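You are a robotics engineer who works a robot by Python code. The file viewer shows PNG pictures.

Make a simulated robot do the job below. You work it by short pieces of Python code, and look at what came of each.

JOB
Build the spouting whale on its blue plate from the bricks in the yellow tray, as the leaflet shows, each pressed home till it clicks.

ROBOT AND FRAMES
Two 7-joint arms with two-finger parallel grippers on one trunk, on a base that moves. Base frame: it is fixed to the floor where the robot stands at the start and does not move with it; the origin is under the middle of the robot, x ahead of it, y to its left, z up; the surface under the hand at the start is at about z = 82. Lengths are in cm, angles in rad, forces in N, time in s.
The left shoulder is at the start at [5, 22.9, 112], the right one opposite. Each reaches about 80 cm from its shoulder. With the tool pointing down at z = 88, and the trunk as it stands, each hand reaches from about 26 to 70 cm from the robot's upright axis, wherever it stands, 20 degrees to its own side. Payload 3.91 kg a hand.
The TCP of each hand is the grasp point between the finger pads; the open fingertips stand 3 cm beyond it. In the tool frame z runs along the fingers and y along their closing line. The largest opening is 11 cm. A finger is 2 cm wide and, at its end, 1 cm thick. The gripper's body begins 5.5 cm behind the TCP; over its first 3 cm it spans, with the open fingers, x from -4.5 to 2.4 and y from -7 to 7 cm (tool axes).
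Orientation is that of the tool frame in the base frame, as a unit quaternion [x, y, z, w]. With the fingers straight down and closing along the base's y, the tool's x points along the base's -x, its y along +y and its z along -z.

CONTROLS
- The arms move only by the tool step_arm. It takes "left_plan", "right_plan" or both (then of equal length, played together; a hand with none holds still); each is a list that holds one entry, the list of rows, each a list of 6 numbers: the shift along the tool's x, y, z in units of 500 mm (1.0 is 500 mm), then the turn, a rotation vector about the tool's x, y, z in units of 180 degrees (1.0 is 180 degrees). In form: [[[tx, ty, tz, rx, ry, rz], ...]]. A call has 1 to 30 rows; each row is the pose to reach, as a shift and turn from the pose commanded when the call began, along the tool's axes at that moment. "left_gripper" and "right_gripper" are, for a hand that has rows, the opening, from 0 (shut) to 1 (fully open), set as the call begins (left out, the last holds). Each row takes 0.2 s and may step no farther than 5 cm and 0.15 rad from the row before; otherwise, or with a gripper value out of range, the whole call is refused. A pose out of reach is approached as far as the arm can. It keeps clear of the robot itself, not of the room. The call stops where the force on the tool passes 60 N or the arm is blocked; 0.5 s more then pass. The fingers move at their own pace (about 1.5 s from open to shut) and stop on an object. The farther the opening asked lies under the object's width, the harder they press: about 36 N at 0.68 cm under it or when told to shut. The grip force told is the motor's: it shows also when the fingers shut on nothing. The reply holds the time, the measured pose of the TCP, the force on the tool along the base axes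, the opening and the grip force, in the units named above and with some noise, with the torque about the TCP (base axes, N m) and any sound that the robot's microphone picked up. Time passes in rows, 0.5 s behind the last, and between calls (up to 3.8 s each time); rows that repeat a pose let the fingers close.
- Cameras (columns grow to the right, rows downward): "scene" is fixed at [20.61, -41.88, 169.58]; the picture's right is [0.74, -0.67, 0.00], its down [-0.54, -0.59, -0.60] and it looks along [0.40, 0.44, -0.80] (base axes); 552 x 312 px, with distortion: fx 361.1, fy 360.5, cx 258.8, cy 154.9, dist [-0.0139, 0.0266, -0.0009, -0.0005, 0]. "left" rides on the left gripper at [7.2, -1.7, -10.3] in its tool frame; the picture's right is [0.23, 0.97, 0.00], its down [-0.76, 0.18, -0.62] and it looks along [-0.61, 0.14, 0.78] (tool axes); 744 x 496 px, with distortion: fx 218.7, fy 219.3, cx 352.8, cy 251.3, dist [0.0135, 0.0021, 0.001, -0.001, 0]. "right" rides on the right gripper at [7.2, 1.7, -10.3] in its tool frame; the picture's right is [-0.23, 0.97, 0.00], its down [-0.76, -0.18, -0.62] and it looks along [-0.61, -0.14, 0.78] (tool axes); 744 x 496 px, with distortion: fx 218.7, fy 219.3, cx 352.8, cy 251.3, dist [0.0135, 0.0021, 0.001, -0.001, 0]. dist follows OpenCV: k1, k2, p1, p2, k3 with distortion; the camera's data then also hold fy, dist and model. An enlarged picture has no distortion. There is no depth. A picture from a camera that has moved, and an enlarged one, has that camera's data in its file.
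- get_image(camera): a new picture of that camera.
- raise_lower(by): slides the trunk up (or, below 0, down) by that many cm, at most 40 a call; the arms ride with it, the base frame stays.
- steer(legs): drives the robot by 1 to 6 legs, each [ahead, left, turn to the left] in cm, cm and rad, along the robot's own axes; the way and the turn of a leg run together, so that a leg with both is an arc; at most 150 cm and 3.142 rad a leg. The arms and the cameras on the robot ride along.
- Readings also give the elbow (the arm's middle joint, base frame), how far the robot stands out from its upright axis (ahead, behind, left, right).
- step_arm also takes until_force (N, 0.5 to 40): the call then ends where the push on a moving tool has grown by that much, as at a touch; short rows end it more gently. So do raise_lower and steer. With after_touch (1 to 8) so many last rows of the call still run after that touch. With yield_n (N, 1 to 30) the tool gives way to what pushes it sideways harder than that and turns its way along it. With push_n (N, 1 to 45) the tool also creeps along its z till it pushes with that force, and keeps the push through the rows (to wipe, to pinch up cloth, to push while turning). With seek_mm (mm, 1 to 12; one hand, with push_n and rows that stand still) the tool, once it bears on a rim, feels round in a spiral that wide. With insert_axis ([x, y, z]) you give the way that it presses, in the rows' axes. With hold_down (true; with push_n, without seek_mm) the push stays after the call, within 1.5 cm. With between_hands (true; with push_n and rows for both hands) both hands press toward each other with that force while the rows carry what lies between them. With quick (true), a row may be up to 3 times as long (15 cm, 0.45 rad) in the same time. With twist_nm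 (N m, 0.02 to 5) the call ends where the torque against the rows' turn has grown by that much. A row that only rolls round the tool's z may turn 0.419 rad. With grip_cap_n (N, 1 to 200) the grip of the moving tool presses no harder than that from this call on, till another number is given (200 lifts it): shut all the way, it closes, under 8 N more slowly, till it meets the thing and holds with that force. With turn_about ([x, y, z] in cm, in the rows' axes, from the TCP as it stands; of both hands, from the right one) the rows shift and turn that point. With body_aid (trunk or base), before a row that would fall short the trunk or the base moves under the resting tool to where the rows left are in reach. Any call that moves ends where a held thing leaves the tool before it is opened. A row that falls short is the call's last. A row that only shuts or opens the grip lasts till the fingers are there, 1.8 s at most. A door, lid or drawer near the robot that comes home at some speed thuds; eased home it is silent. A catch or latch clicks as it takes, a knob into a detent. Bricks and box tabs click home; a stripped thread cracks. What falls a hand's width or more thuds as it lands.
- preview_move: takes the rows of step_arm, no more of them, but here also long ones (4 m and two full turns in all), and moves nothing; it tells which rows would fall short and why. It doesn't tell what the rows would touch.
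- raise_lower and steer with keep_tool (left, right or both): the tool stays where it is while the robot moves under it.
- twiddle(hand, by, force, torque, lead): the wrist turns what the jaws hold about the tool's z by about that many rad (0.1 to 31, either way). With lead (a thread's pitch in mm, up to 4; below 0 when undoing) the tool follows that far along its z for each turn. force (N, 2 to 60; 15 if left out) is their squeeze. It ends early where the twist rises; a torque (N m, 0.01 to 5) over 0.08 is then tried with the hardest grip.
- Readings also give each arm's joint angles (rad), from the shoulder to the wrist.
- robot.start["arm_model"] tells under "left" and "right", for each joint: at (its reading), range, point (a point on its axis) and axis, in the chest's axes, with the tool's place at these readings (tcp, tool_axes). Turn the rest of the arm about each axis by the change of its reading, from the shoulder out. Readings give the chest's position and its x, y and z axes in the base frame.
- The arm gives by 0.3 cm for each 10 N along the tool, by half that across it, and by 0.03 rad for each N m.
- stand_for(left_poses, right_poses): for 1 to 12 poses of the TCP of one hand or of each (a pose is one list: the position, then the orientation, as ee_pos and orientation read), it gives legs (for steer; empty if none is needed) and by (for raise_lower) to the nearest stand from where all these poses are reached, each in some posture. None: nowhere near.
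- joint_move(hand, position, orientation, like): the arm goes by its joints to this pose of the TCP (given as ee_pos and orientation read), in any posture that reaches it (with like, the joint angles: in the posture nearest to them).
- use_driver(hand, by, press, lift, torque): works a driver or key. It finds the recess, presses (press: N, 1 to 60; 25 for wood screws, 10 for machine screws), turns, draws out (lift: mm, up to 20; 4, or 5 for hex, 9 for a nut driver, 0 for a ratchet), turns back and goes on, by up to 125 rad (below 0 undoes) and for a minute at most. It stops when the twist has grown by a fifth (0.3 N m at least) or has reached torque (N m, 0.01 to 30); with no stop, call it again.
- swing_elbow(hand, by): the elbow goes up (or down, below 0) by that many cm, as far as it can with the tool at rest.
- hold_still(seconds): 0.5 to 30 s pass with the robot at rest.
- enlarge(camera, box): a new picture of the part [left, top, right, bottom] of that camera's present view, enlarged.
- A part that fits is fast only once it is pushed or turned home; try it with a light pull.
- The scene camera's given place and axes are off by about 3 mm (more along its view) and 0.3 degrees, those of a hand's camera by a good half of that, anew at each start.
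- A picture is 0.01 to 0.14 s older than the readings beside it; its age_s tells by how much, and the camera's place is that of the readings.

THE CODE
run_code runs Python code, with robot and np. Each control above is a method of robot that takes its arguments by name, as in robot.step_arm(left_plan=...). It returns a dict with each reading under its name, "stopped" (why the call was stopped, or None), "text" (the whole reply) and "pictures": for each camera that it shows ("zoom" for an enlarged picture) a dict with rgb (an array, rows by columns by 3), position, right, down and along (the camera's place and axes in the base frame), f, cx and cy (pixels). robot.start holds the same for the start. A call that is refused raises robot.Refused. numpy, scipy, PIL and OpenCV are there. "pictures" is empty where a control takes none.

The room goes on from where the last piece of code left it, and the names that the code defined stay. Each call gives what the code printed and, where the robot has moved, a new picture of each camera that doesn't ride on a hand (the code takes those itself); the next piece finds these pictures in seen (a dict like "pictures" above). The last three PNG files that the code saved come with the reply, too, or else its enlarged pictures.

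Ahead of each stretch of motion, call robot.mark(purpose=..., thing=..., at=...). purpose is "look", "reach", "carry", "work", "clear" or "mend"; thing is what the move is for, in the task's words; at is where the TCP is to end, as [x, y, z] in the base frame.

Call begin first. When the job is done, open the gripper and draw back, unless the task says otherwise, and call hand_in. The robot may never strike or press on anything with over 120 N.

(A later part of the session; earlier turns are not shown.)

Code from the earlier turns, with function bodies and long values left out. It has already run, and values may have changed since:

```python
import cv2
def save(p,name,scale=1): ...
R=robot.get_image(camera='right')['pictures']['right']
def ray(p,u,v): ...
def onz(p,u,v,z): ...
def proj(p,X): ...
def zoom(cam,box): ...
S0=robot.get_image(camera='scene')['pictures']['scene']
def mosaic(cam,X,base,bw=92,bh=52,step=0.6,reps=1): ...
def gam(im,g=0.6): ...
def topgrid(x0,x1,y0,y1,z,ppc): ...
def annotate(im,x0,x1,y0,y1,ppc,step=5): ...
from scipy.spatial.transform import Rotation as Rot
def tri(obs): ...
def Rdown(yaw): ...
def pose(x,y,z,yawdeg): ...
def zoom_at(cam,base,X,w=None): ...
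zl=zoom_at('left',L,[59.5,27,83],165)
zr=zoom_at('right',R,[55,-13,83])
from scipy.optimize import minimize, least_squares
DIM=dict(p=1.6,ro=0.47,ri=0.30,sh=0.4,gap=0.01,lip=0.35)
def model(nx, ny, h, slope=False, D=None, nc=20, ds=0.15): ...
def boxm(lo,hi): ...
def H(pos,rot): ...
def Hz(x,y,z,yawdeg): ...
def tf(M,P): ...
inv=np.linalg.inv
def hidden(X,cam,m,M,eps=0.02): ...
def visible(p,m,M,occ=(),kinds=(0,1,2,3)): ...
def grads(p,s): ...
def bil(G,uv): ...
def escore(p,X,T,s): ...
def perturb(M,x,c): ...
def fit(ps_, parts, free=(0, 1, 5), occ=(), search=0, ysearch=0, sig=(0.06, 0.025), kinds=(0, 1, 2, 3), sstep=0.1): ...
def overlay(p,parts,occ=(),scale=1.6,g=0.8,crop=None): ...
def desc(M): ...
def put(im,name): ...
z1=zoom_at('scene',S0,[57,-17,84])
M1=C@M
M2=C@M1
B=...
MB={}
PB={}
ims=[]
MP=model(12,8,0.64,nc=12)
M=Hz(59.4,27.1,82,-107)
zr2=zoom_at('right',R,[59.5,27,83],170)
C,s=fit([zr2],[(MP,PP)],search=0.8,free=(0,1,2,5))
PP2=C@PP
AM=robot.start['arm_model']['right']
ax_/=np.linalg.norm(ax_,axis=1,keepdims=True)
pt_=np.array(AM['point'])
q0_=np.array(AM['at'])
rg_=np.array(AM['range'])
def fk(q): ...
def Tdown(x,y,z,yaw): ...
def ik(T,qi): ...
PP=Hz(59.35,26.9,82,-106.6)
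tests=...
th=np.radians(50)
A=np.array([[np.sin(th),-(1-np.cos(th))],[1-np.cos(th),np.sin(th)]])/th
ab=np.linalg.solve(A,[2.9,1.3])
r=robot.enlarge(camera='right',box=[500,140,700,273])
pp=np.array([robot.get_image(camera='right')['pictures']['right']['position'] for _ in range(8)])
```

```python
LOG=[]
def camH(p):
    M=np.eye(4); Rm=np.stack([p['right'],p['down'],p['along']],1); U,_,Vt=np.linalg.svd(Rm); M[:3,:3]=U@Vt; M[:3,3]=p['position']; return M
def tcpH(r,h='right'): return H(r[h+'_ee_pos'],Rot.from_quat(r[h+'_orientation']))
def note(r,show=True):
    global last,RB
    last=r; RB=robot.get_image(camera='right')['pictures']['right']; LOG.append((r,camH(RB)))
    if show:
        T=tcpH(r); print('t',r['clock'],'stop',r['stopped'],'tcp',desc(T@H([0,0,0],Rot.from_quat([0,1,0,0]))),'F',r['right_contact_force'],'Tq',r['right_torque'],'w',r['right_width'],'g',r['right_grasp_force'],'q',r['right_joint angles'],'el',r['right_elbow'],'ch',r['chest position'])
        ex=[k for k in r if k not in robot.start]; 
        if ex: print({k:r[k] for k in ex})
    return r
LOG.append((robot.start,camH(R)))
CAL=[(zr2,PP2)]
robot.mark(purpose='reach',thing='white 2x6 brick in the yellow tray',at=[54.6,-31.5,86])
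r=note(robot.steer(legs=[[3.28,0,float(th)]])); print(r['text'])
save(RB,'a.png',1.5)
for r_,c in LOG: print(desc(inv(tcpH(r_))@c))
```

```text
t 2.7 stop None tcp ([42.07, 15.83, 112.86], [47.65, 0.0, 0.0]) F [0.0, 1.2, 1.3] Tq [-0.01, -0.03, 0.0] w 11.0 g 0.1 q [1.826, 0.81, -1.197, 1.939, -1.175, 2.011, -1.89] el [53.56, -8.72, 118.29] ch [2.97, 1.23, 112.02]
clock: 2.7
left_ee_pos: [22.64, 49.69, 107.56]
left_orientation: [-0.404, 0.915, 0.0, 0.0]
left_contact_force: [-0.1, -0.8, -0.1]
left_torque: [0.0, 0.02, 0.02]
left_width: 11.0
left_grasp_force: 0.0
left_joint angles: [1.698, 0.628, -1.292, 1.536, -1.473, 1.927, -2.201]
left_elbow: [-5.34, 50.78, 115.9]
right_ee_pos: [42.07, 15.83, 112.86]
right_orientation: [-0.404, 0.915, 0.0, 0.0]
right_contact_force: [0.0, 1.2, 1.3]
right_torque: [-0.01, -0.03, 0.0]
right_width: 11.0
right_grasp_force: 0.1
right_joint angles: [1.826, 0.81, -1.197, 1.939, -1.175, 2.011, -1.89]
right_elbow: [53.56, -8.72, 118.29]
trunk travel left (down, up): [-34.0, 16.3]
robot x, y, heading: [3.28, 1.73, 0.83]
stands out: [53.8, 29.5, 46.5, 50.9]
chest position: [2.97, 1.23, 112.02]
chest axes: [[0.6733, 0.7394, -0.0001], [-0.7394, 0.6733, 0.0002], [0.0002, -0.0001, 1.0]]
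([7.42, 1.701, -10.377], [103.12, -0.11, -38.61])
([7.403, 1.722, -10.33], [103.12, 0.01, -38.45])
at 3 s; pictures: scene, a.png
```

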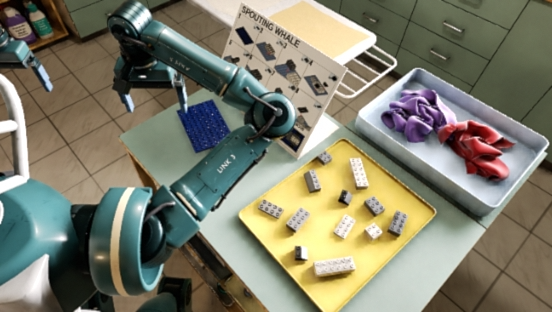

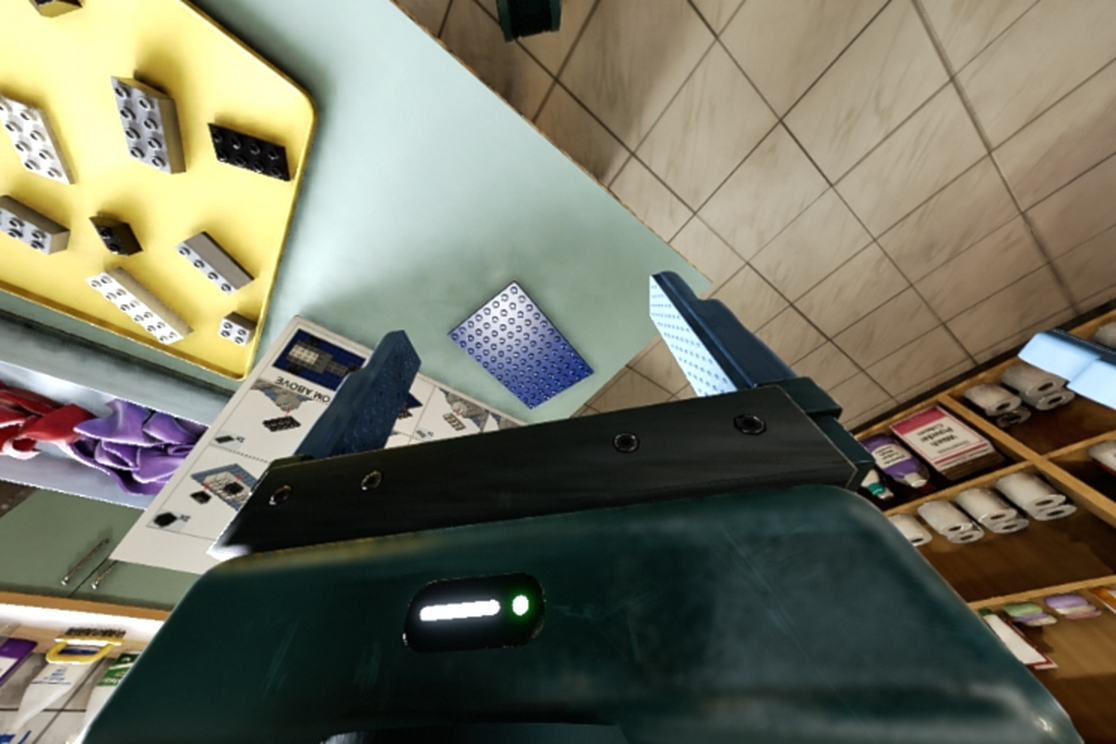

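```python
R1=RB
z3=zoom_at('right',RB,[59.4,27,83],150)
C,s=fit([z3],[(MP,PP)],search=0.5,free=(0,1,2,5),kinds=(0,)); print('plate',desc(C@PP),s)
CAL.append((z3,C@PP))
put(overlay(z3,[(MP,C@PP)]),'a.png')
z4=zoom('right',[40,150,340,400]); save(z4,'b.png',1.6)
z5=zoom('scene',[230,55,400,230]); save(z5,'c.png',2.4)
zz=zoom_at('scene',S0,[54,-9,83]); C,s=fit([zz],[(MB['KP'],PB['KP'])],search=0.5); print(desc(C@PB['KP']))
```

```text
plate ([59.523, 26.825, 81.666], [-106.4, 0.0, 0.0]) 0.3627899164314676
([54.133, -9.545, 82.3], [107.95, 0.0, 0.0])
at 3 s; pictures: a.png, b.png, c.png
```

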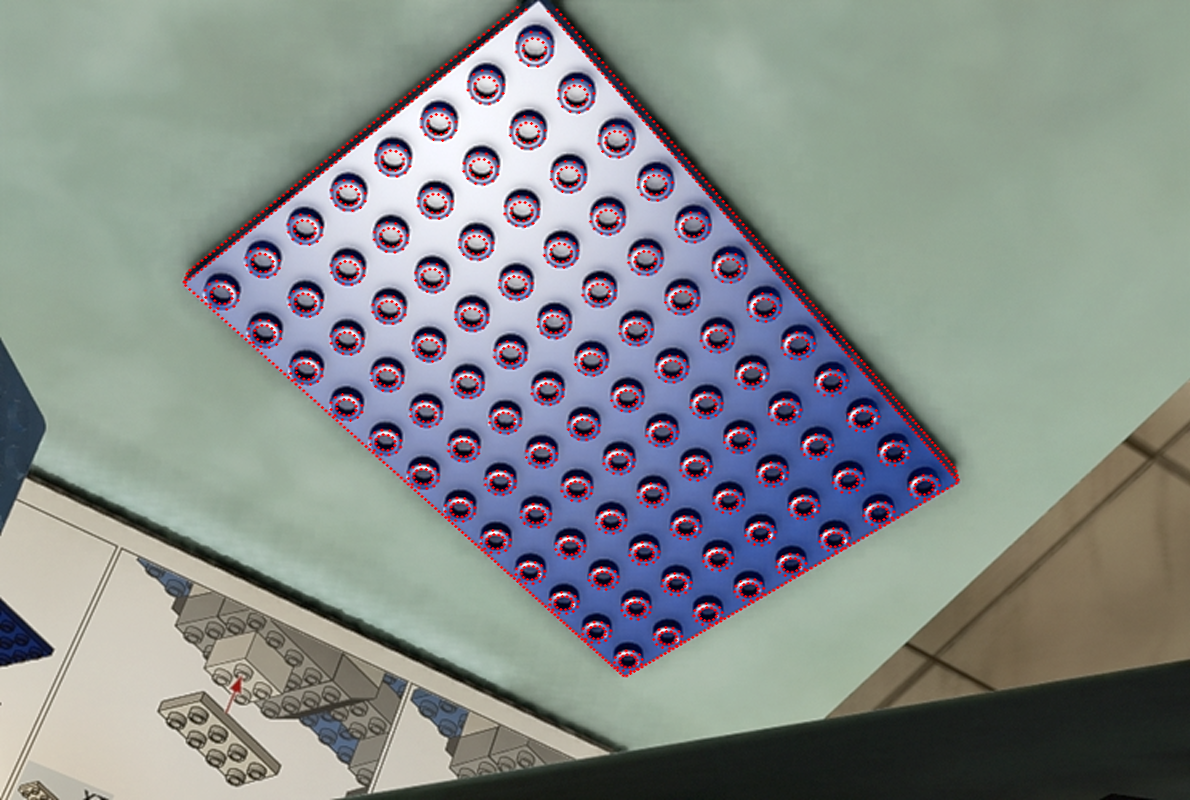

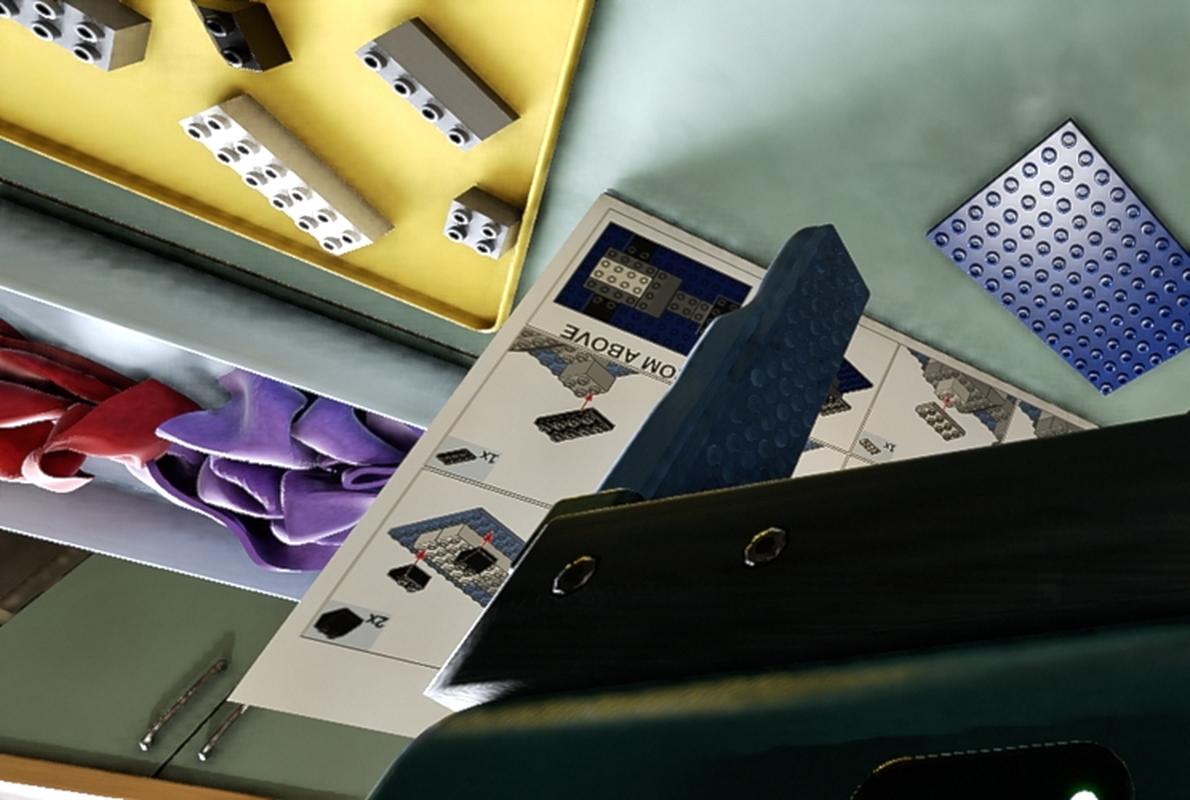

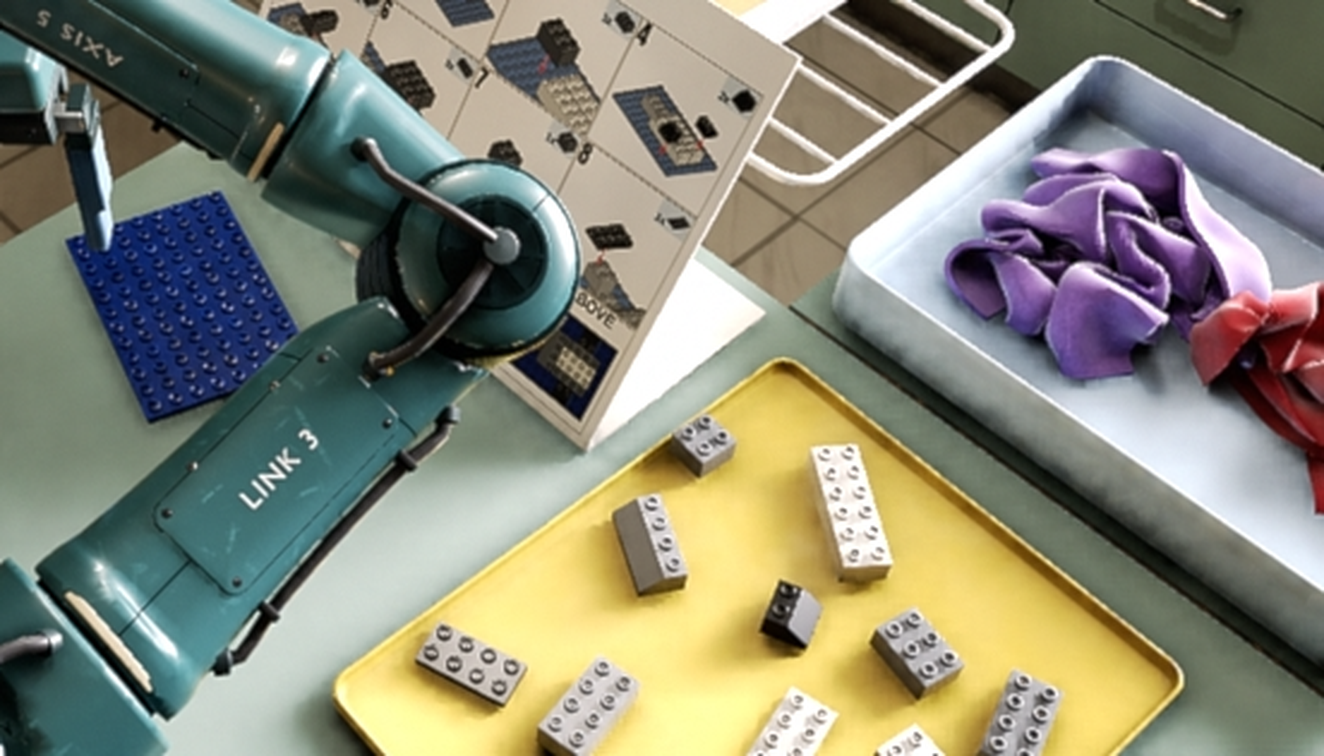

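```python
print('leaf top',tri([(z4,229/1.6,700/1.6),(z5,802/2.4,58/2.4)]))
print('leaf bot',tri([(z4,602/1.6,194/1.6),(z5,584/2.4,446/2.4)]))
print('tray far-left',tri([(z4,497/1.6,331/1.6),(z5,780/2.4,357/2.4)]))
MOUNT=inv(tcpH(last))@camH(RB); MOUNT[:3,3]=[7.41,1.71,-10.35]
def intool(p,mount=None):
    mount=MOUNT if mount is None else mount
    q=dict(p); q['position']=mount[:3,3]; q['right']=mount[:3,0]; q['down']=mount[:3,1]; q['along']=mount[:3,2]; return q
fa=zoom('right',[190,205,314,288]); fb=zoom('right',[405,165,529,248])
put(cv2.resize(gam(fa['rgb'],0.6),None,fx=1.6,fy=1.6,interpolation=cv2.INTER_CUBIC),'a.png'); save(fb,'b.png',1.6)
G=topgrid(44,92,-24,0,83.2,24)
t1=mosaic('scene',G,S0); t2=mosaic('right',G,RB,bw=160,bh=107)
put(np.hstack([annotate(t1,44,92,-24,0,24,2),annotate(t2,44,92,-24,0,24,2)]),'c.png')
```

```text
leaf top (array([ 86.98367144,  -2.64022452, 108.27240662]), [0.017, 0.017])
leaf bot (array([71.43936929, -2.52504505, 82.8846207 ]), [0.052, 0.052])
tray far-left (array([87.54853342, -6.51062731, 83.05580864]), [0.03, 0.03])
at 3 s; pictures: a.png, b.png, c.png
```

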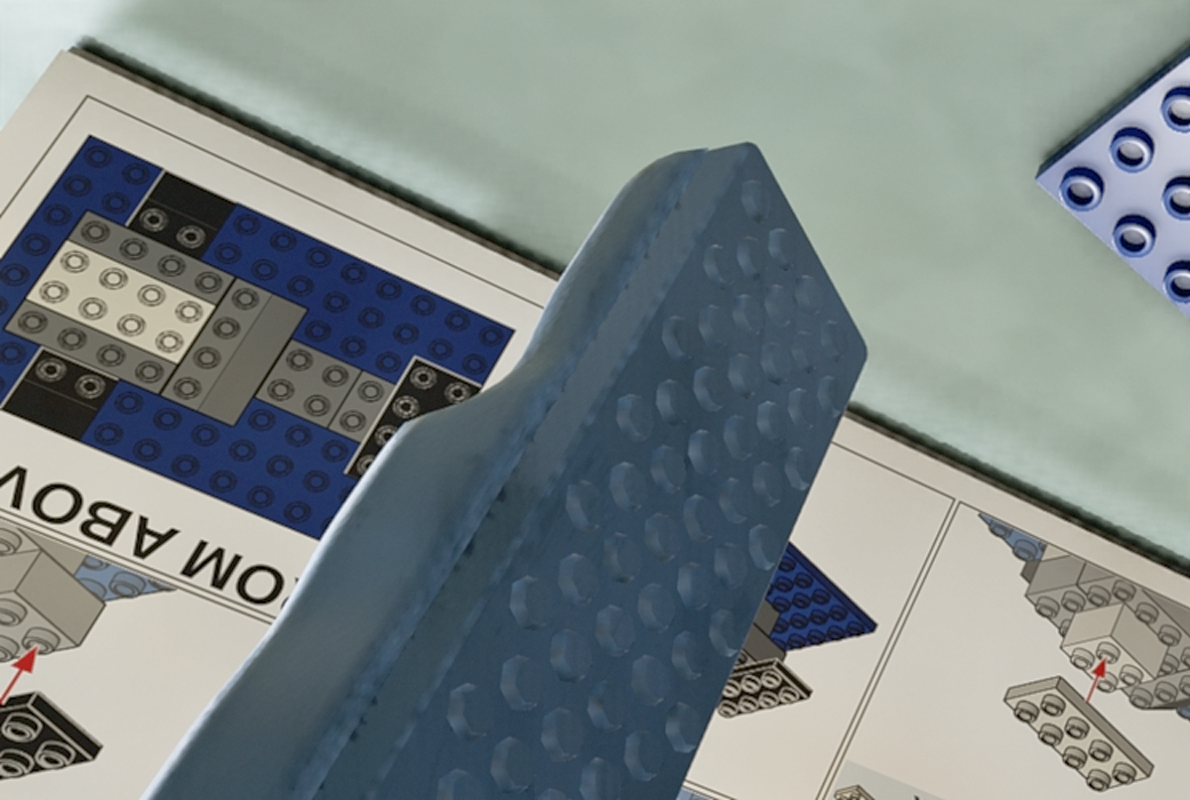

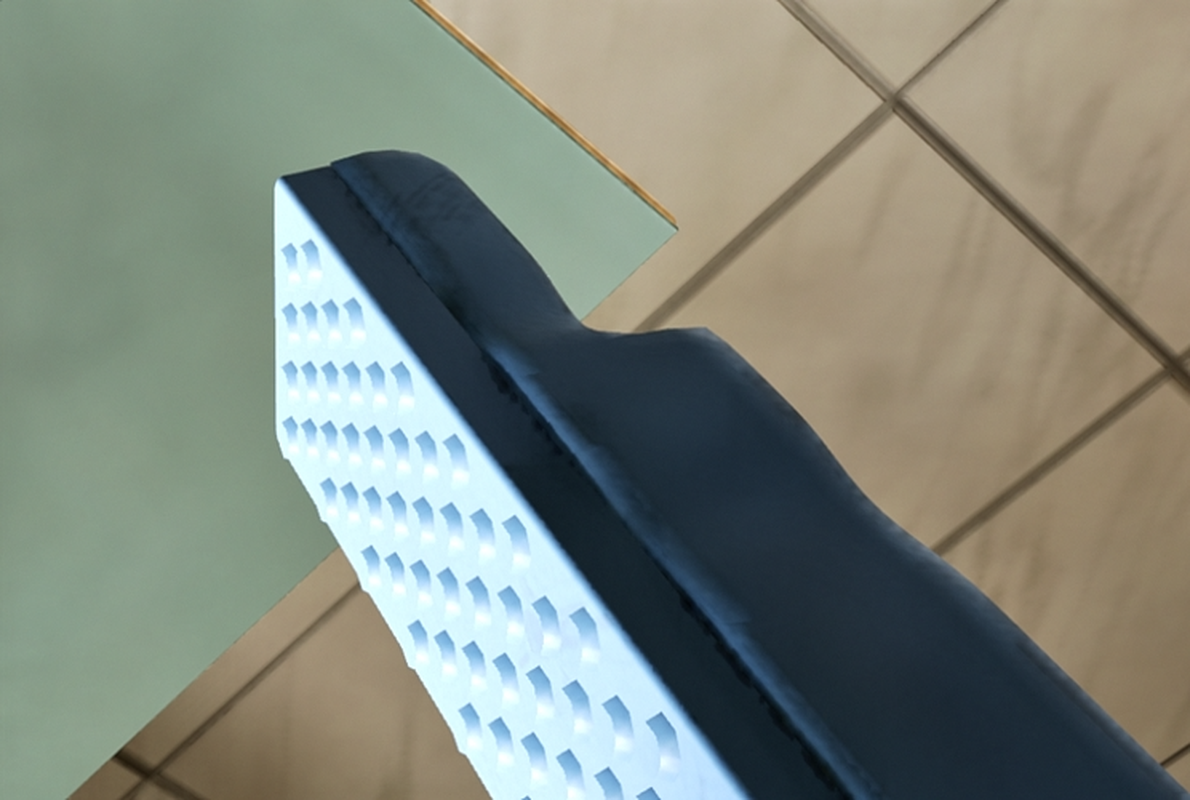

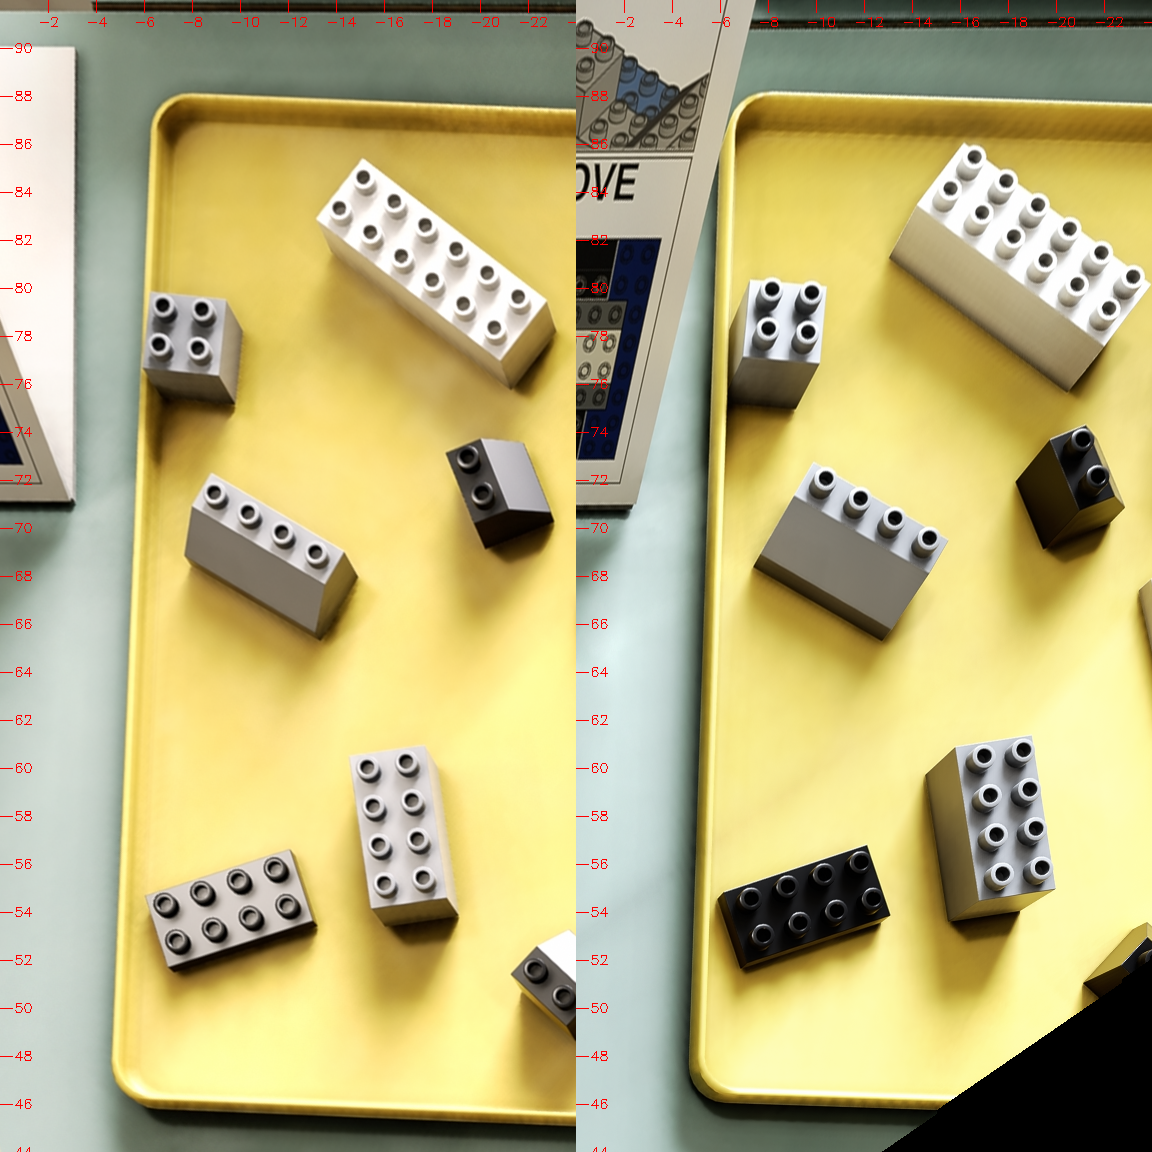

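```python
for p,uv in [(fa,(752,140)),(fa,(869,352)),(fb,(276,177)),(fb,(277,440))]:
    print(onz(intool(p),(uv[0]+.5)/1.6-.5,(uv[1]+.5)/1.6-.5,3.0).round(3))
from scipy.interpolate import PchipInterpolator, CubicSpline
FLIP=H([0,0,0],Rot.from_quat([0,1,0,0]))
def now(): return camH(RB)@inv(MOUNT)
def rows_of(Ts,T0):
    out=[]
    for T in Ts:
        D=inv(T0)@T; out.append([float(v) for v in list(D[:3,3]/50)+list(Rot.from_matrix(D[:3,:3]).as_rotvec()/np.pi)])
    return [out]
def yawof(T): return Rot.from_matrix((T@FLIP)[:3,:3]).as_euler('ZYX',degrees=True)[0]
def curve(T0,T1,ctrl=(),dyaw=None,vmax=4.2,wmax=0.135,rspan=(0,1),nmin=2):
    # B-spline through control points, eased; yaw turned by dyaw (deg) on the way
    from scipy.interpolate import BSpline
    Pc=np.array([T0[:3,3]]+[np.array(c,float) for c in ctrl]+[T1[:3,3]]); k=min(2,len(Pc)-1)
    kn=np.concatenate([np.zeros(k),np.linspace(0,1,len(Pc)-k+1),np.ones(k)]); pts=BSpline(kn,Pc,k)(np.linspace(0,1,600))
    s=np.concatenate([[0],np.cumsum(np.linalg.norm(np.diff(pts,axis=0),axis=1)+1e-9)]); s/=s[-1]
    d=(yawof(T1)-yawof(T0)+180)%360-180
    if dyaw is not None: d+=360*round((dyaw-d)/360)
    R0=Rot.from_matrix(T0[:3,:3]); R1_=Rot.from_matrix(T1[:3,:3]); res=((Rot.from_euler('z',d,degrees=True)*R0).inv()*R1_).as_rotvec()
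    def ease(t,a=0.22):
        t=np.clip(t,0,1); v=1/(1-a)
        return np.where(t<a,v*t*t/(2*a),np.where(t>1-a,1-v*(1-t)**2/(2*a),v*(t-a/2)))
    for n in range(nmin,91):
        t=np.arange(1,n+1)/n; e=ease(t); f=ease((t-rspan[0])/(rspan[1]-rspan[0]),0.12)
        Pn=np.stack([np.interp(e,s,pts[:,i]) for i in range(3)],1)
        Rs=[Rot.from_euler('z',d*x,degrees=True)*R0*Rot.from_rotvec(res*x) for x in f]
        dp=np.linalg.norm(np.diff(np.vstack([T0[:3,3],Pn]),axis=0),axis=1).max()
        dr=max((a.inv()*b).magnitude() for a,b in zip([R0]+Rs[:-1],Rs))
        if dp<=vmax and dr<=wmax: break
    return [H(p,r) for p,r in zip(Pn,Rs)]
CMD=None
def play(Ts,grip=None,show=True,**kw):
    global CMD
    T0=CMD if CMD is not None else now()
    for i in range(0,len(Ts),30):
        part=Ts[i:i+30]; a=dict(right_plan=rows_of(part,T0),**kw)
        if grip is not None and i==0: a['right_gripper']=float(grip)
        r=robot.step_arm(**a); T0=part[-1]
        if r['stopped']: break
    CMD=T0 if (not r['stopped'] and 'push_n' not in kw) else None
    note(r,show)
    if show and CMD is not None: print('   err',(now()[:3,3]-CMD[:3,3]).round(3),np.degrees(Rot.from_matrix(now()[:3,:3]@CMD[:3,:3].T).as_rotvec()).round(2))
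    return r
def prev(Ts):
    T0=CMD if CMD is not None else now()
    if len(Ts)>30: Ts=[Ts[int(i)] for i in np.linspace(0,len(Ts)-1,30).round()]
    print(len(Ts),robot.preview_move(right_plan=rows_of(Ts,T0))['text'])
T1=Tdown(54.65,-31.65,90.5,-33.8)
Ts=curve(now(),T1,[(54,2,104),(56,-26,97)]); print(len(Ts)); prev(Ts)
seq=[Ts[5],Ts[10],T1,Tdown(54.65,-31.65,86,-33.8),Tdown(56,-28,94,-40),Tdown(58,22,92,-106.6),Tdown(61.64,34.57,89.6,-106.6),Tdown(61.64,34.57,93,-106.6),Tdown(58,10,95,-80),Tdown(68,-18,95,-50),Tdown(80.5,-18.4,86,-37.7),Tdown(75.8,-35.3,86,-73),Tdown(51.2,-23.8,86,-42),Tdown(51.2,-23.8,93,-42)]
prev(seq)
```

```text
[ 1.17 -5.75  3.  ]
[-0.773 -5.73   3.   ]
[1.209 5.444 3.   ]
[-0.734  5.444  3.   ]
18
18 every row is in reach
14 every row is in reach
at 3 s; pictures: scene
```

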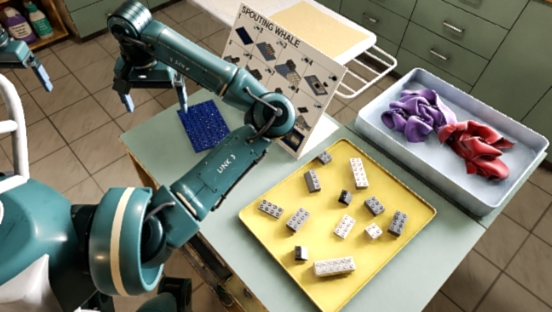

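```python
MT=MOUNT.copy(); MT[:3,3]-=[0.22,-0.15,0]
def fixcam(p):
    q=dict(p); q['raw']=p.get('raw',camH(p)); M=q['raw']@inv(MOUNT)@MT
    q['position']=M[:3,3]; q['right']=M[:3,0]; q['down']=M[:3,1]; q['along']=M[:3,2]; return q
def handocc(T=None,w=None):
    T=now() if T is None else T; w=last['right_width'] if w is None else w; h=w/2
    return [(boxm((-1.1,h-0.06,-6),(1.1,h+1.25,3.08)),T),(boxm((-1.1,-h-1.25,-6),(1.1,-h+0.06,3.08)),T),
            (boxm((-1.15,h,-6),(1.15,h+1.9,1.4)),T),(boxm((-1.15,-h-1.9,-6),(1.15,-h,1.4)),T),(boxm((-4.5,-7,-8.5),(2.5,7,-5.0)),T)]
def shot(parts,margin=8,wmin=124):
    b=fixcam(RB); uv=np.concatenate([proj(b,tf(M,m['P'])) for m,M in parts]); lo=uv.min(0)-margin; hi=uv.max(0)+margin
    lo=np.maximum(lo,0); hi=np.minimum(hi,[744,496])
    w=min(744,max(wmin,hi[0]-lo[0],(hi[1]-lo[1])*1.5)); h=w/1.5; c=(lo+hi)/2
    l=np.clip(c[0]-w/2,0,744-w); t=np.clip(c[1]-h/2,0,496-h)
    return fixcam(zoom('right',[l,t,l+w,t+h]))
robot.mark(purpose='reach',thing='white 2x6 brick',at=[54.65,-31.65,86])
r=play(Ts,grip=0.5)
save(RB,'a.png',1.5)
n='W6B'; z=shot([(MB[n],PB[n])])
C,s=fit([z],[(MB[n],PB[n])],occ=handocc(),search=0.5,free=(0,1,2,5)); print(desc(C@PB[n]),s)
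put(overlay(z,[(MB[n],C@PB[n])],handocc()),'b.png'); Mn=C@PB[n]
print(desc(inv(tcpH(last))@camH(RB)))
```

```text
t 6.5 stop None tcp ([54.46, -31.77, 90.77], [-33.46, -0.29, -0.15]) F [-0.1, 0.0, 1.2] Tq [-0.02, 0.0, 0.03] w 5.49 g 0.1 q [1.559, 2.375, -1.644, 1.936, -1.593, 1.489, -2.162] el [26.26, -41.47, 112.13] ch [2.95, 1.25, 111.98]
{"right joints allow a turn about the tool's z of": [5.061, -0.698]}
   err [ 0.02  -0.194  0.148] [-0.19 -0.22  0.26]
([54.994, -31.564, 82.314], [-33.22, 0.0, 0.0]) 0.3150522351487681
([7.192, 1.754, -10.231], [103.2, 0.12, -38.43])
at 7 s; pictures: scene, a.png, b.png
```

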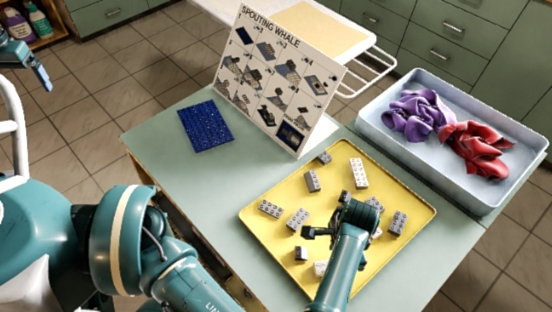

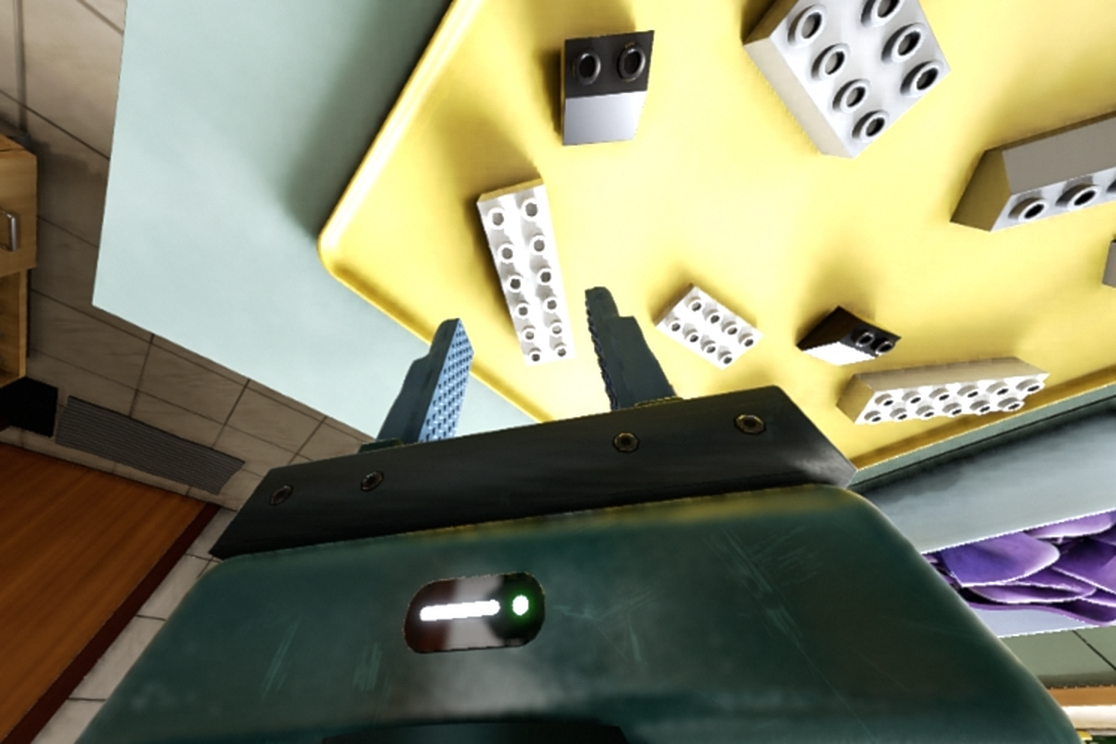

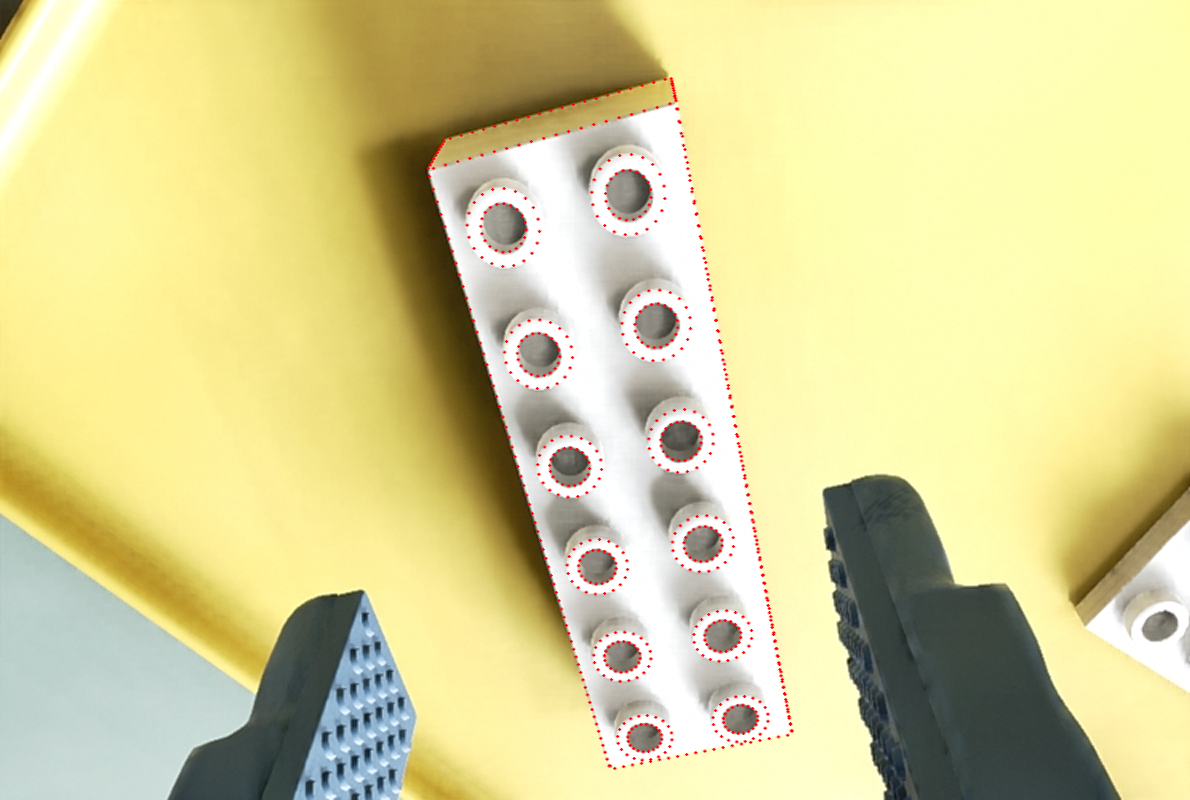

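```python
print(RB['position'],z['raw'][:3,3]); RB=robot.get_image(camera='right')['pictures']['right']; print(RB['position'])
def chestH(r):
    M=np.eye(4); M[:3,:3]=np.array(r['chest axes']).T; M[:3,3]=r['chest position']; return M
for r_,c in LOG+[(last,camH(RB))]:
    F=chestH(r_)@fk(np.array(r_['right_joint angles']))[0]
    print('fk',F[:3,3].round(2),'read',r_['right_ee_pos'],'cam in fk',desc(inv(F)@c),'cam in read',desc(inv(tcpH(r_))@c))
for n in ['W6B','KB','WP','KA','W6A']:
    z=shot([(MB[n],PB[n])]); C,s=fit([z],[(MB[n],PB[n])],occ=handocc(),search=0.6,free=(0,1,2,5)); M=C@PB[n]; C2,s2=fit([z],[(MB[n],M)],occ=handocc(),free=range(6),sig=(0.02,))
    print(n,desc(PB[n]),desc(M),round(s,3),desc(C2@M),round(s2,3))
```

```text
[ 49.4  -26.29 100.96] [ 49.4  -26.29 100.96]
[ 49.4  -26.29 100.96]
fk [ 37.03 -19.2  112.87] read [37.04, -19.22, 112.85] cam in fk ([7.415, 1.658, -10.356], [103.16, 0.05, -38.57]) cam in read ([7.42, 1.701, -10.377], [103.12, -0.11, -38.61])
fk [ 42.05  15.64 112.93] read [42.07, 15.83, 112.86] cam in fk ([7.225, 1.837, -10.274], [103.19, 0.03, -38.34]) cam in read ([7.403, 1.722, -10.33], [103.12, 0.01, -38.45])
fk [ 54.56 -31.76  90.67] read [54.46, -31.77, 90.77] cam in fk ([7.297, 1.722, -10.305], [103.12, -0.09, -38.63]) cam in read ([7.192, 1.754, -10.231], [103.2, 0.12, -38.43])
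fk [ 54.56 -31.76  90.67] read [54.46, -31.77, 90.77] cam in fk ([7.297, 1.722, -10.305], [103.12, -0.09, -38.63]) cam in read ([7.192, 1.754, -10.231], [103.2, 0.12, -38.43])
W6B ([54.612, -31.458, 82.3], [-33.76, 0.0, 0.0]) ([54.994, -31.564, 82.314], [-33.22, 0.0, 0.0]) 0.319 ([54.988, -31.552, 82.325], [-33.24, 0.23, 0.17]) 0.304
KB ([51.183, -23.718, 82.3], [47.67, 0.0, 0.0]) ([51.495, -23.914, 82.436], [47.52, 0.0, 0.0]) 0.362 ([51.506, -23.918, 82.335], [47.45, 0.17, -0.6]) 0.366
WP ([65.072, -26.23, 82.3], [11.61, 0.0, 0.0]) ([65.414, -26.275, 82.284], [12.08, 0.0, 0.0]) 0.359 ([65.412, -26.275, 82.285], [12.08, -0.01, 0.01]) 0.345
KA ([71.701, -20.847, 82.3], [22.16, 0.0, 0.0]) ([72.055, -20.841, 82.215], [22.4, 0.0, 0.0]) 0.382 ([72.044, -20.846, 82.221], [22.37, 0.15, -0.07]) 0.363
W6A ([80.481, -18.248, 82.3], [52.31, 0.0, 0.0]) ([80.722, -18.205, 82.294], [52.7, 0.0, 0.0]) 0.348 ([80.72, -18.206, 82.296], [52.68, 0.06, -0.02]) 0.326
at 7 s; pictures: 204_zoom.png, 205_zoom.png, 206_zoom.png
```

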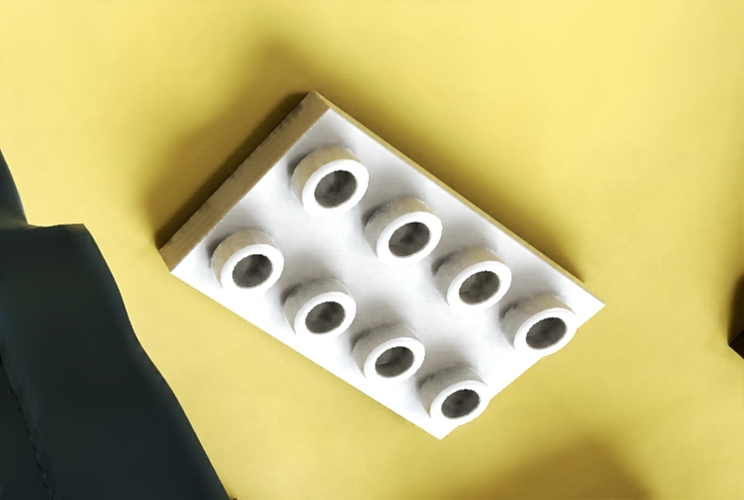

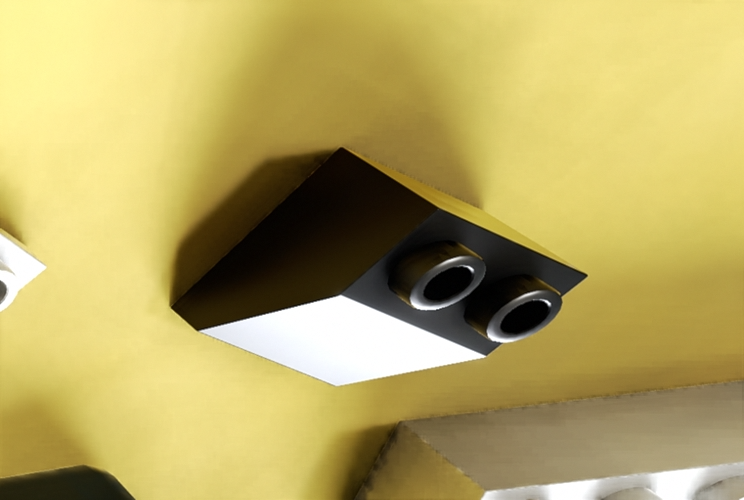

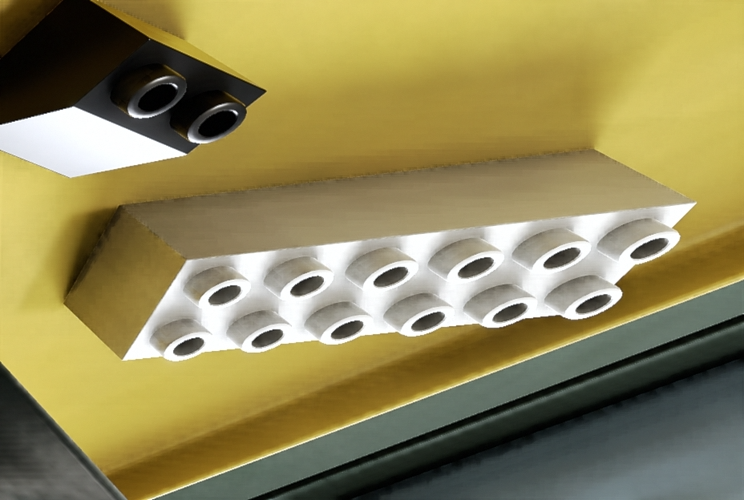

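```python
def upd_mount():
    global MOUNT,MT
    Ms=[inv(tcpH(r_))@c for r_,c in LOG]
    N=H(np.mean([M[:3,3] for M in Ms],0),Rot.from_matrix(np.array([M[:3,:3] for M in Ms])).mean())
    # keep fingertips centred
    c=tf(inv(MT),[0,0,3]); MOUNT=N; MT=N.copy(); MT[:2,3]-=tf(MT,c)[:2]
def rel(Tgoal):
    # command that brings the measured pose to Tgoal
    T0=CMD if CMD is not None else now(); N=now(); G=np.eye(4)
    G[:3,3]=T0[:3,3]+Tgoal[:3,3]-N[:3,3]; G[:3,:3]=Tgoal[:3,:3]@N[:3,:3].T@T0[:3,:3]; return G
def cur(): return CMD if CMD is not None else now()
def byaw(M): return Rot.from_matrix(M[:3,:3]).as_euler('ZYX',degrees=True)[0]
PB['W6B']=Hz(54.99,-31.56,82.31,-33.23)
G=Tdown(54.99,-31.56,82.31+3.75,-33.23)
CMD=None
r=play(curve(now(),G,vmax=1.6))
z=shot([(MB['W6B'],PB['W6B'])]); C,s=fit([z],[(MB['W6B'],PB['W6B'])],occ=handocc(),search=0.3,free=(0,1,2,5)); M=C@PB['W6B']; print(desc(M),'in tool',desc(FLIP@inv(now())@M))
r=play([cur()],grip=0)
z=shot([(MB['W6B'],PB['W6B'])]); C,s=fit([z],[(MB['W6B'],PB['W6B'])],occ=handocc(),search=0.3,free=(0,1,2,5)); M=C@PB['W6B']; print(desc(M),'in tool',desc(FLIP@inv(now())@M))
put(overlay(z,[(MB['W6B'],M)],handocc()),'a.png'); HELD=inv(now())@M
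```

```text
t 7.6 stop None tcp ([55.19, -31.56, 86.04], [-33.61, 0.25, 0.04]) F [0.6, 0.1, 0.4] Tq [-0.03, 0.01, 0.0] w 5.49 g 0.1 q [1.588, 2.337, -1.798, 1.897, -1.648, 1.374, -2.155] el [26.9, -41.39, 111.12] ch [3.08, 1.16, 111.91]
{"right joints allow a turn about the tool's z of": [5.236, -0.698]}
   err [ 0.088 -0.087  0.085] [ 0.25  0.12 -0.23]
([54.949, -31.695, 82.439], [-33.2, 0.0, 0.0]) in tool ([-0.066, -0.121, -3.707], [0.26, -0.23, -0.15])
t 8.4 stop None tcp ([55.19, -31.56, 86.05], [-33.61, 0.14, 0.08]) F [0.0, 0.4, 1.1] Tq [-0.02, -0.01, 0.01] w 3.03 g 36.0 q [1.588, 2.337, -1.798, 1.897, -1.648, 1.374, -2.155] el [26.9, -41.39, 111.12] ch [3.07, 1.16, 111.91]
{'left_mean force': [0.4, -0.08, 0.06], 'right_mean force': [-0.24, 0.5, 0.27], "right joints allow a turn about the tool's z of": [5.236, -0.698]}
   err [ 0.086 -0.087  0.099] [ 0.25  0.07 -0.23]
([55.013, -31.583, 82.45], [-33.08, 0.0, 0.0]) in tool ([-0.075, 0.008, -3.71], [0.38, -0.2, -0.17])
at 8 s; pictures: scene, a.png
```

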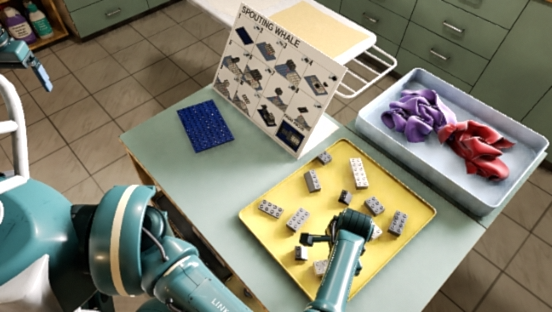

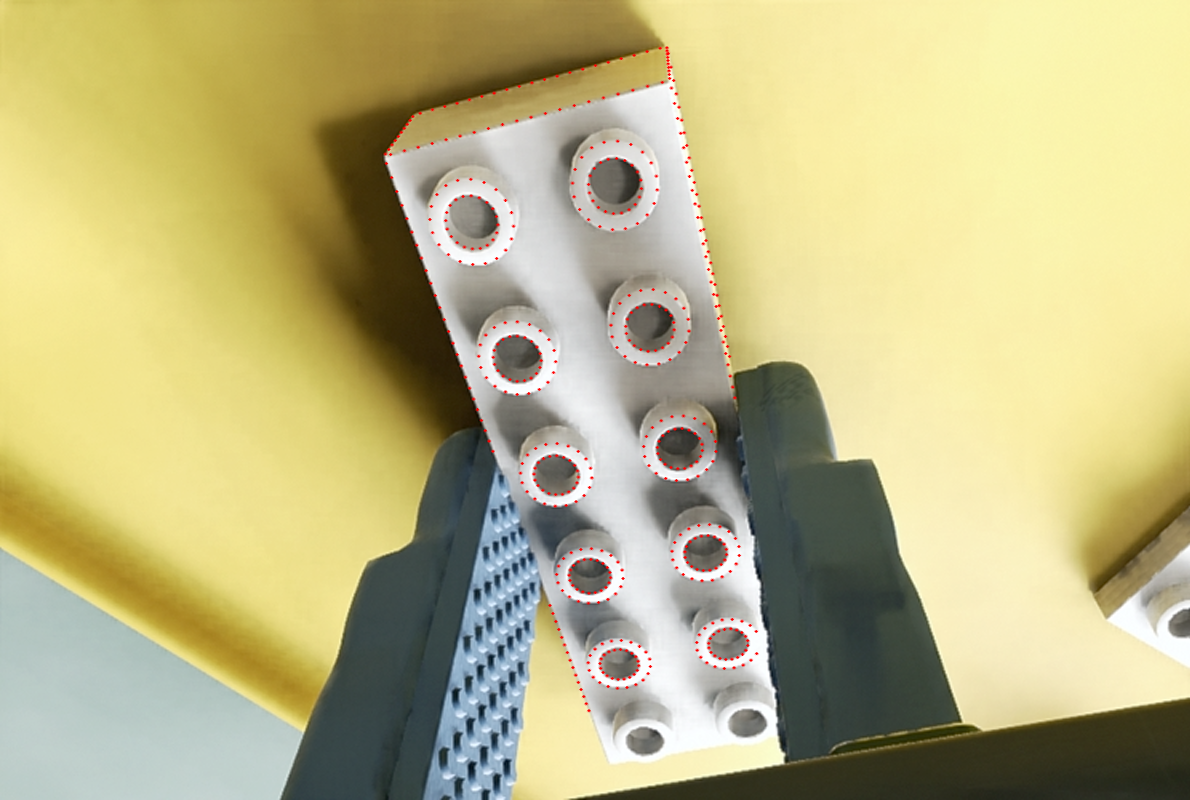

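```python
L0=0.64
TG={'W6B':Hz(3.2,1.6,L0,0),'W6A':Hz(3.2,-1.6,L0,180),'G3':Hz(-4,0,L0,180),'KA':Hz(4.8,4.8,L0,180),'KB':Hz(4.8,-4.8,L0,0),
    'GS':Hz(0,0,L0+1.92,-90),'G4A':Hz(4.8,-1.6,L0+1.92,180),'G4B':Hz(4.8,1.6,L0+1.92,180),'G2':Hz(-6.4,0,L0+1.92,0),
    'KP':Hz(-8,0,L0+3.84,-90),'W2':Hz(4.8,0,L0+3.84,0),'WP':Hz(4.8,0,L0+5.76,180)}
PP=Hz(59.55,26.8,81.95,-106.4)
BUILT=[]
n='W6B'
Gf=PP@TG[n]@inv(HELD); Gh=Gf.copy(); Gh[2,3]+=1.3
p0=cur()[:3,3]
Ts=curve(cur(),Gh,[p0+[0,0,7],[59,-2,95],Gh[:3,3]+[0,0,6]],rspan=(0.12,0.9)); prev(Ts)
robot.mark(purpose='carry',thing='white 2x6 brick to the blue plate',at=[float(v) for v in Gf[:3,3]])
r=play(Ts)
save(RB,'a.png',1.5)
z=shot([(MP,PP),(MB[n],now()@HELD)])
C,s=fit([z],[(MB[n],now()@HELD)],occ=handocc(),free=range(6)); Mh=C@now()@HELD; print('held',desc(Mh),desc(FLIP@inv(now())@Mh),s)
C,s=fit([z],[(MP,PP)],occ=handocc()+[(MB[n],Mh)],search=0.5,free=range(6)); Pn=C@PP; print('plate',desc(Pn),s)
print('rel',desc(inv(Pn@TG[n])@Mh))
put(overlay(z,[(MP,Pn),(MB[n],Mh)],handocc(),scale=1.8),'b.png')
```

```text
19 every row is in reach
t 12.7 stop None tcp ([60.27, 23.25, 87.75], [-106.67, 0.27, -0.37]) F [0.3, -0.4, 0.1] Tq [-0.01, 0.01, -0.02] w 3.03 g 35.9 q [1.466, 0.756, -1.574, 1.344, -1.625, 1.475, 0.143] el [53.81, -6.19, 109.2] ch [2.91, 1.27, 112.01]
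{"right joints allow a turn about the tool's z of": [2.793, -3.142]}
   err [ 0.066 -0.175  0.082] [ 0.11  0.37 -0.02]
held ([60.214, 23.146, 83.978], [-106.76, 0.34, -0.61]) ([-0.107, -0.011, -3.704], [0.04, 0.14, -0.39]) 0.328464847592801
plate ([59.527, 26.774, 81.914], [-106.49, 0.12, 0.04]) 0.2993449872051447
rel ([0.079, 0.09, 1.43], [-0.27, 0.22, -0.65])
at 13 s; pictures: scene, a.png, b.png
```

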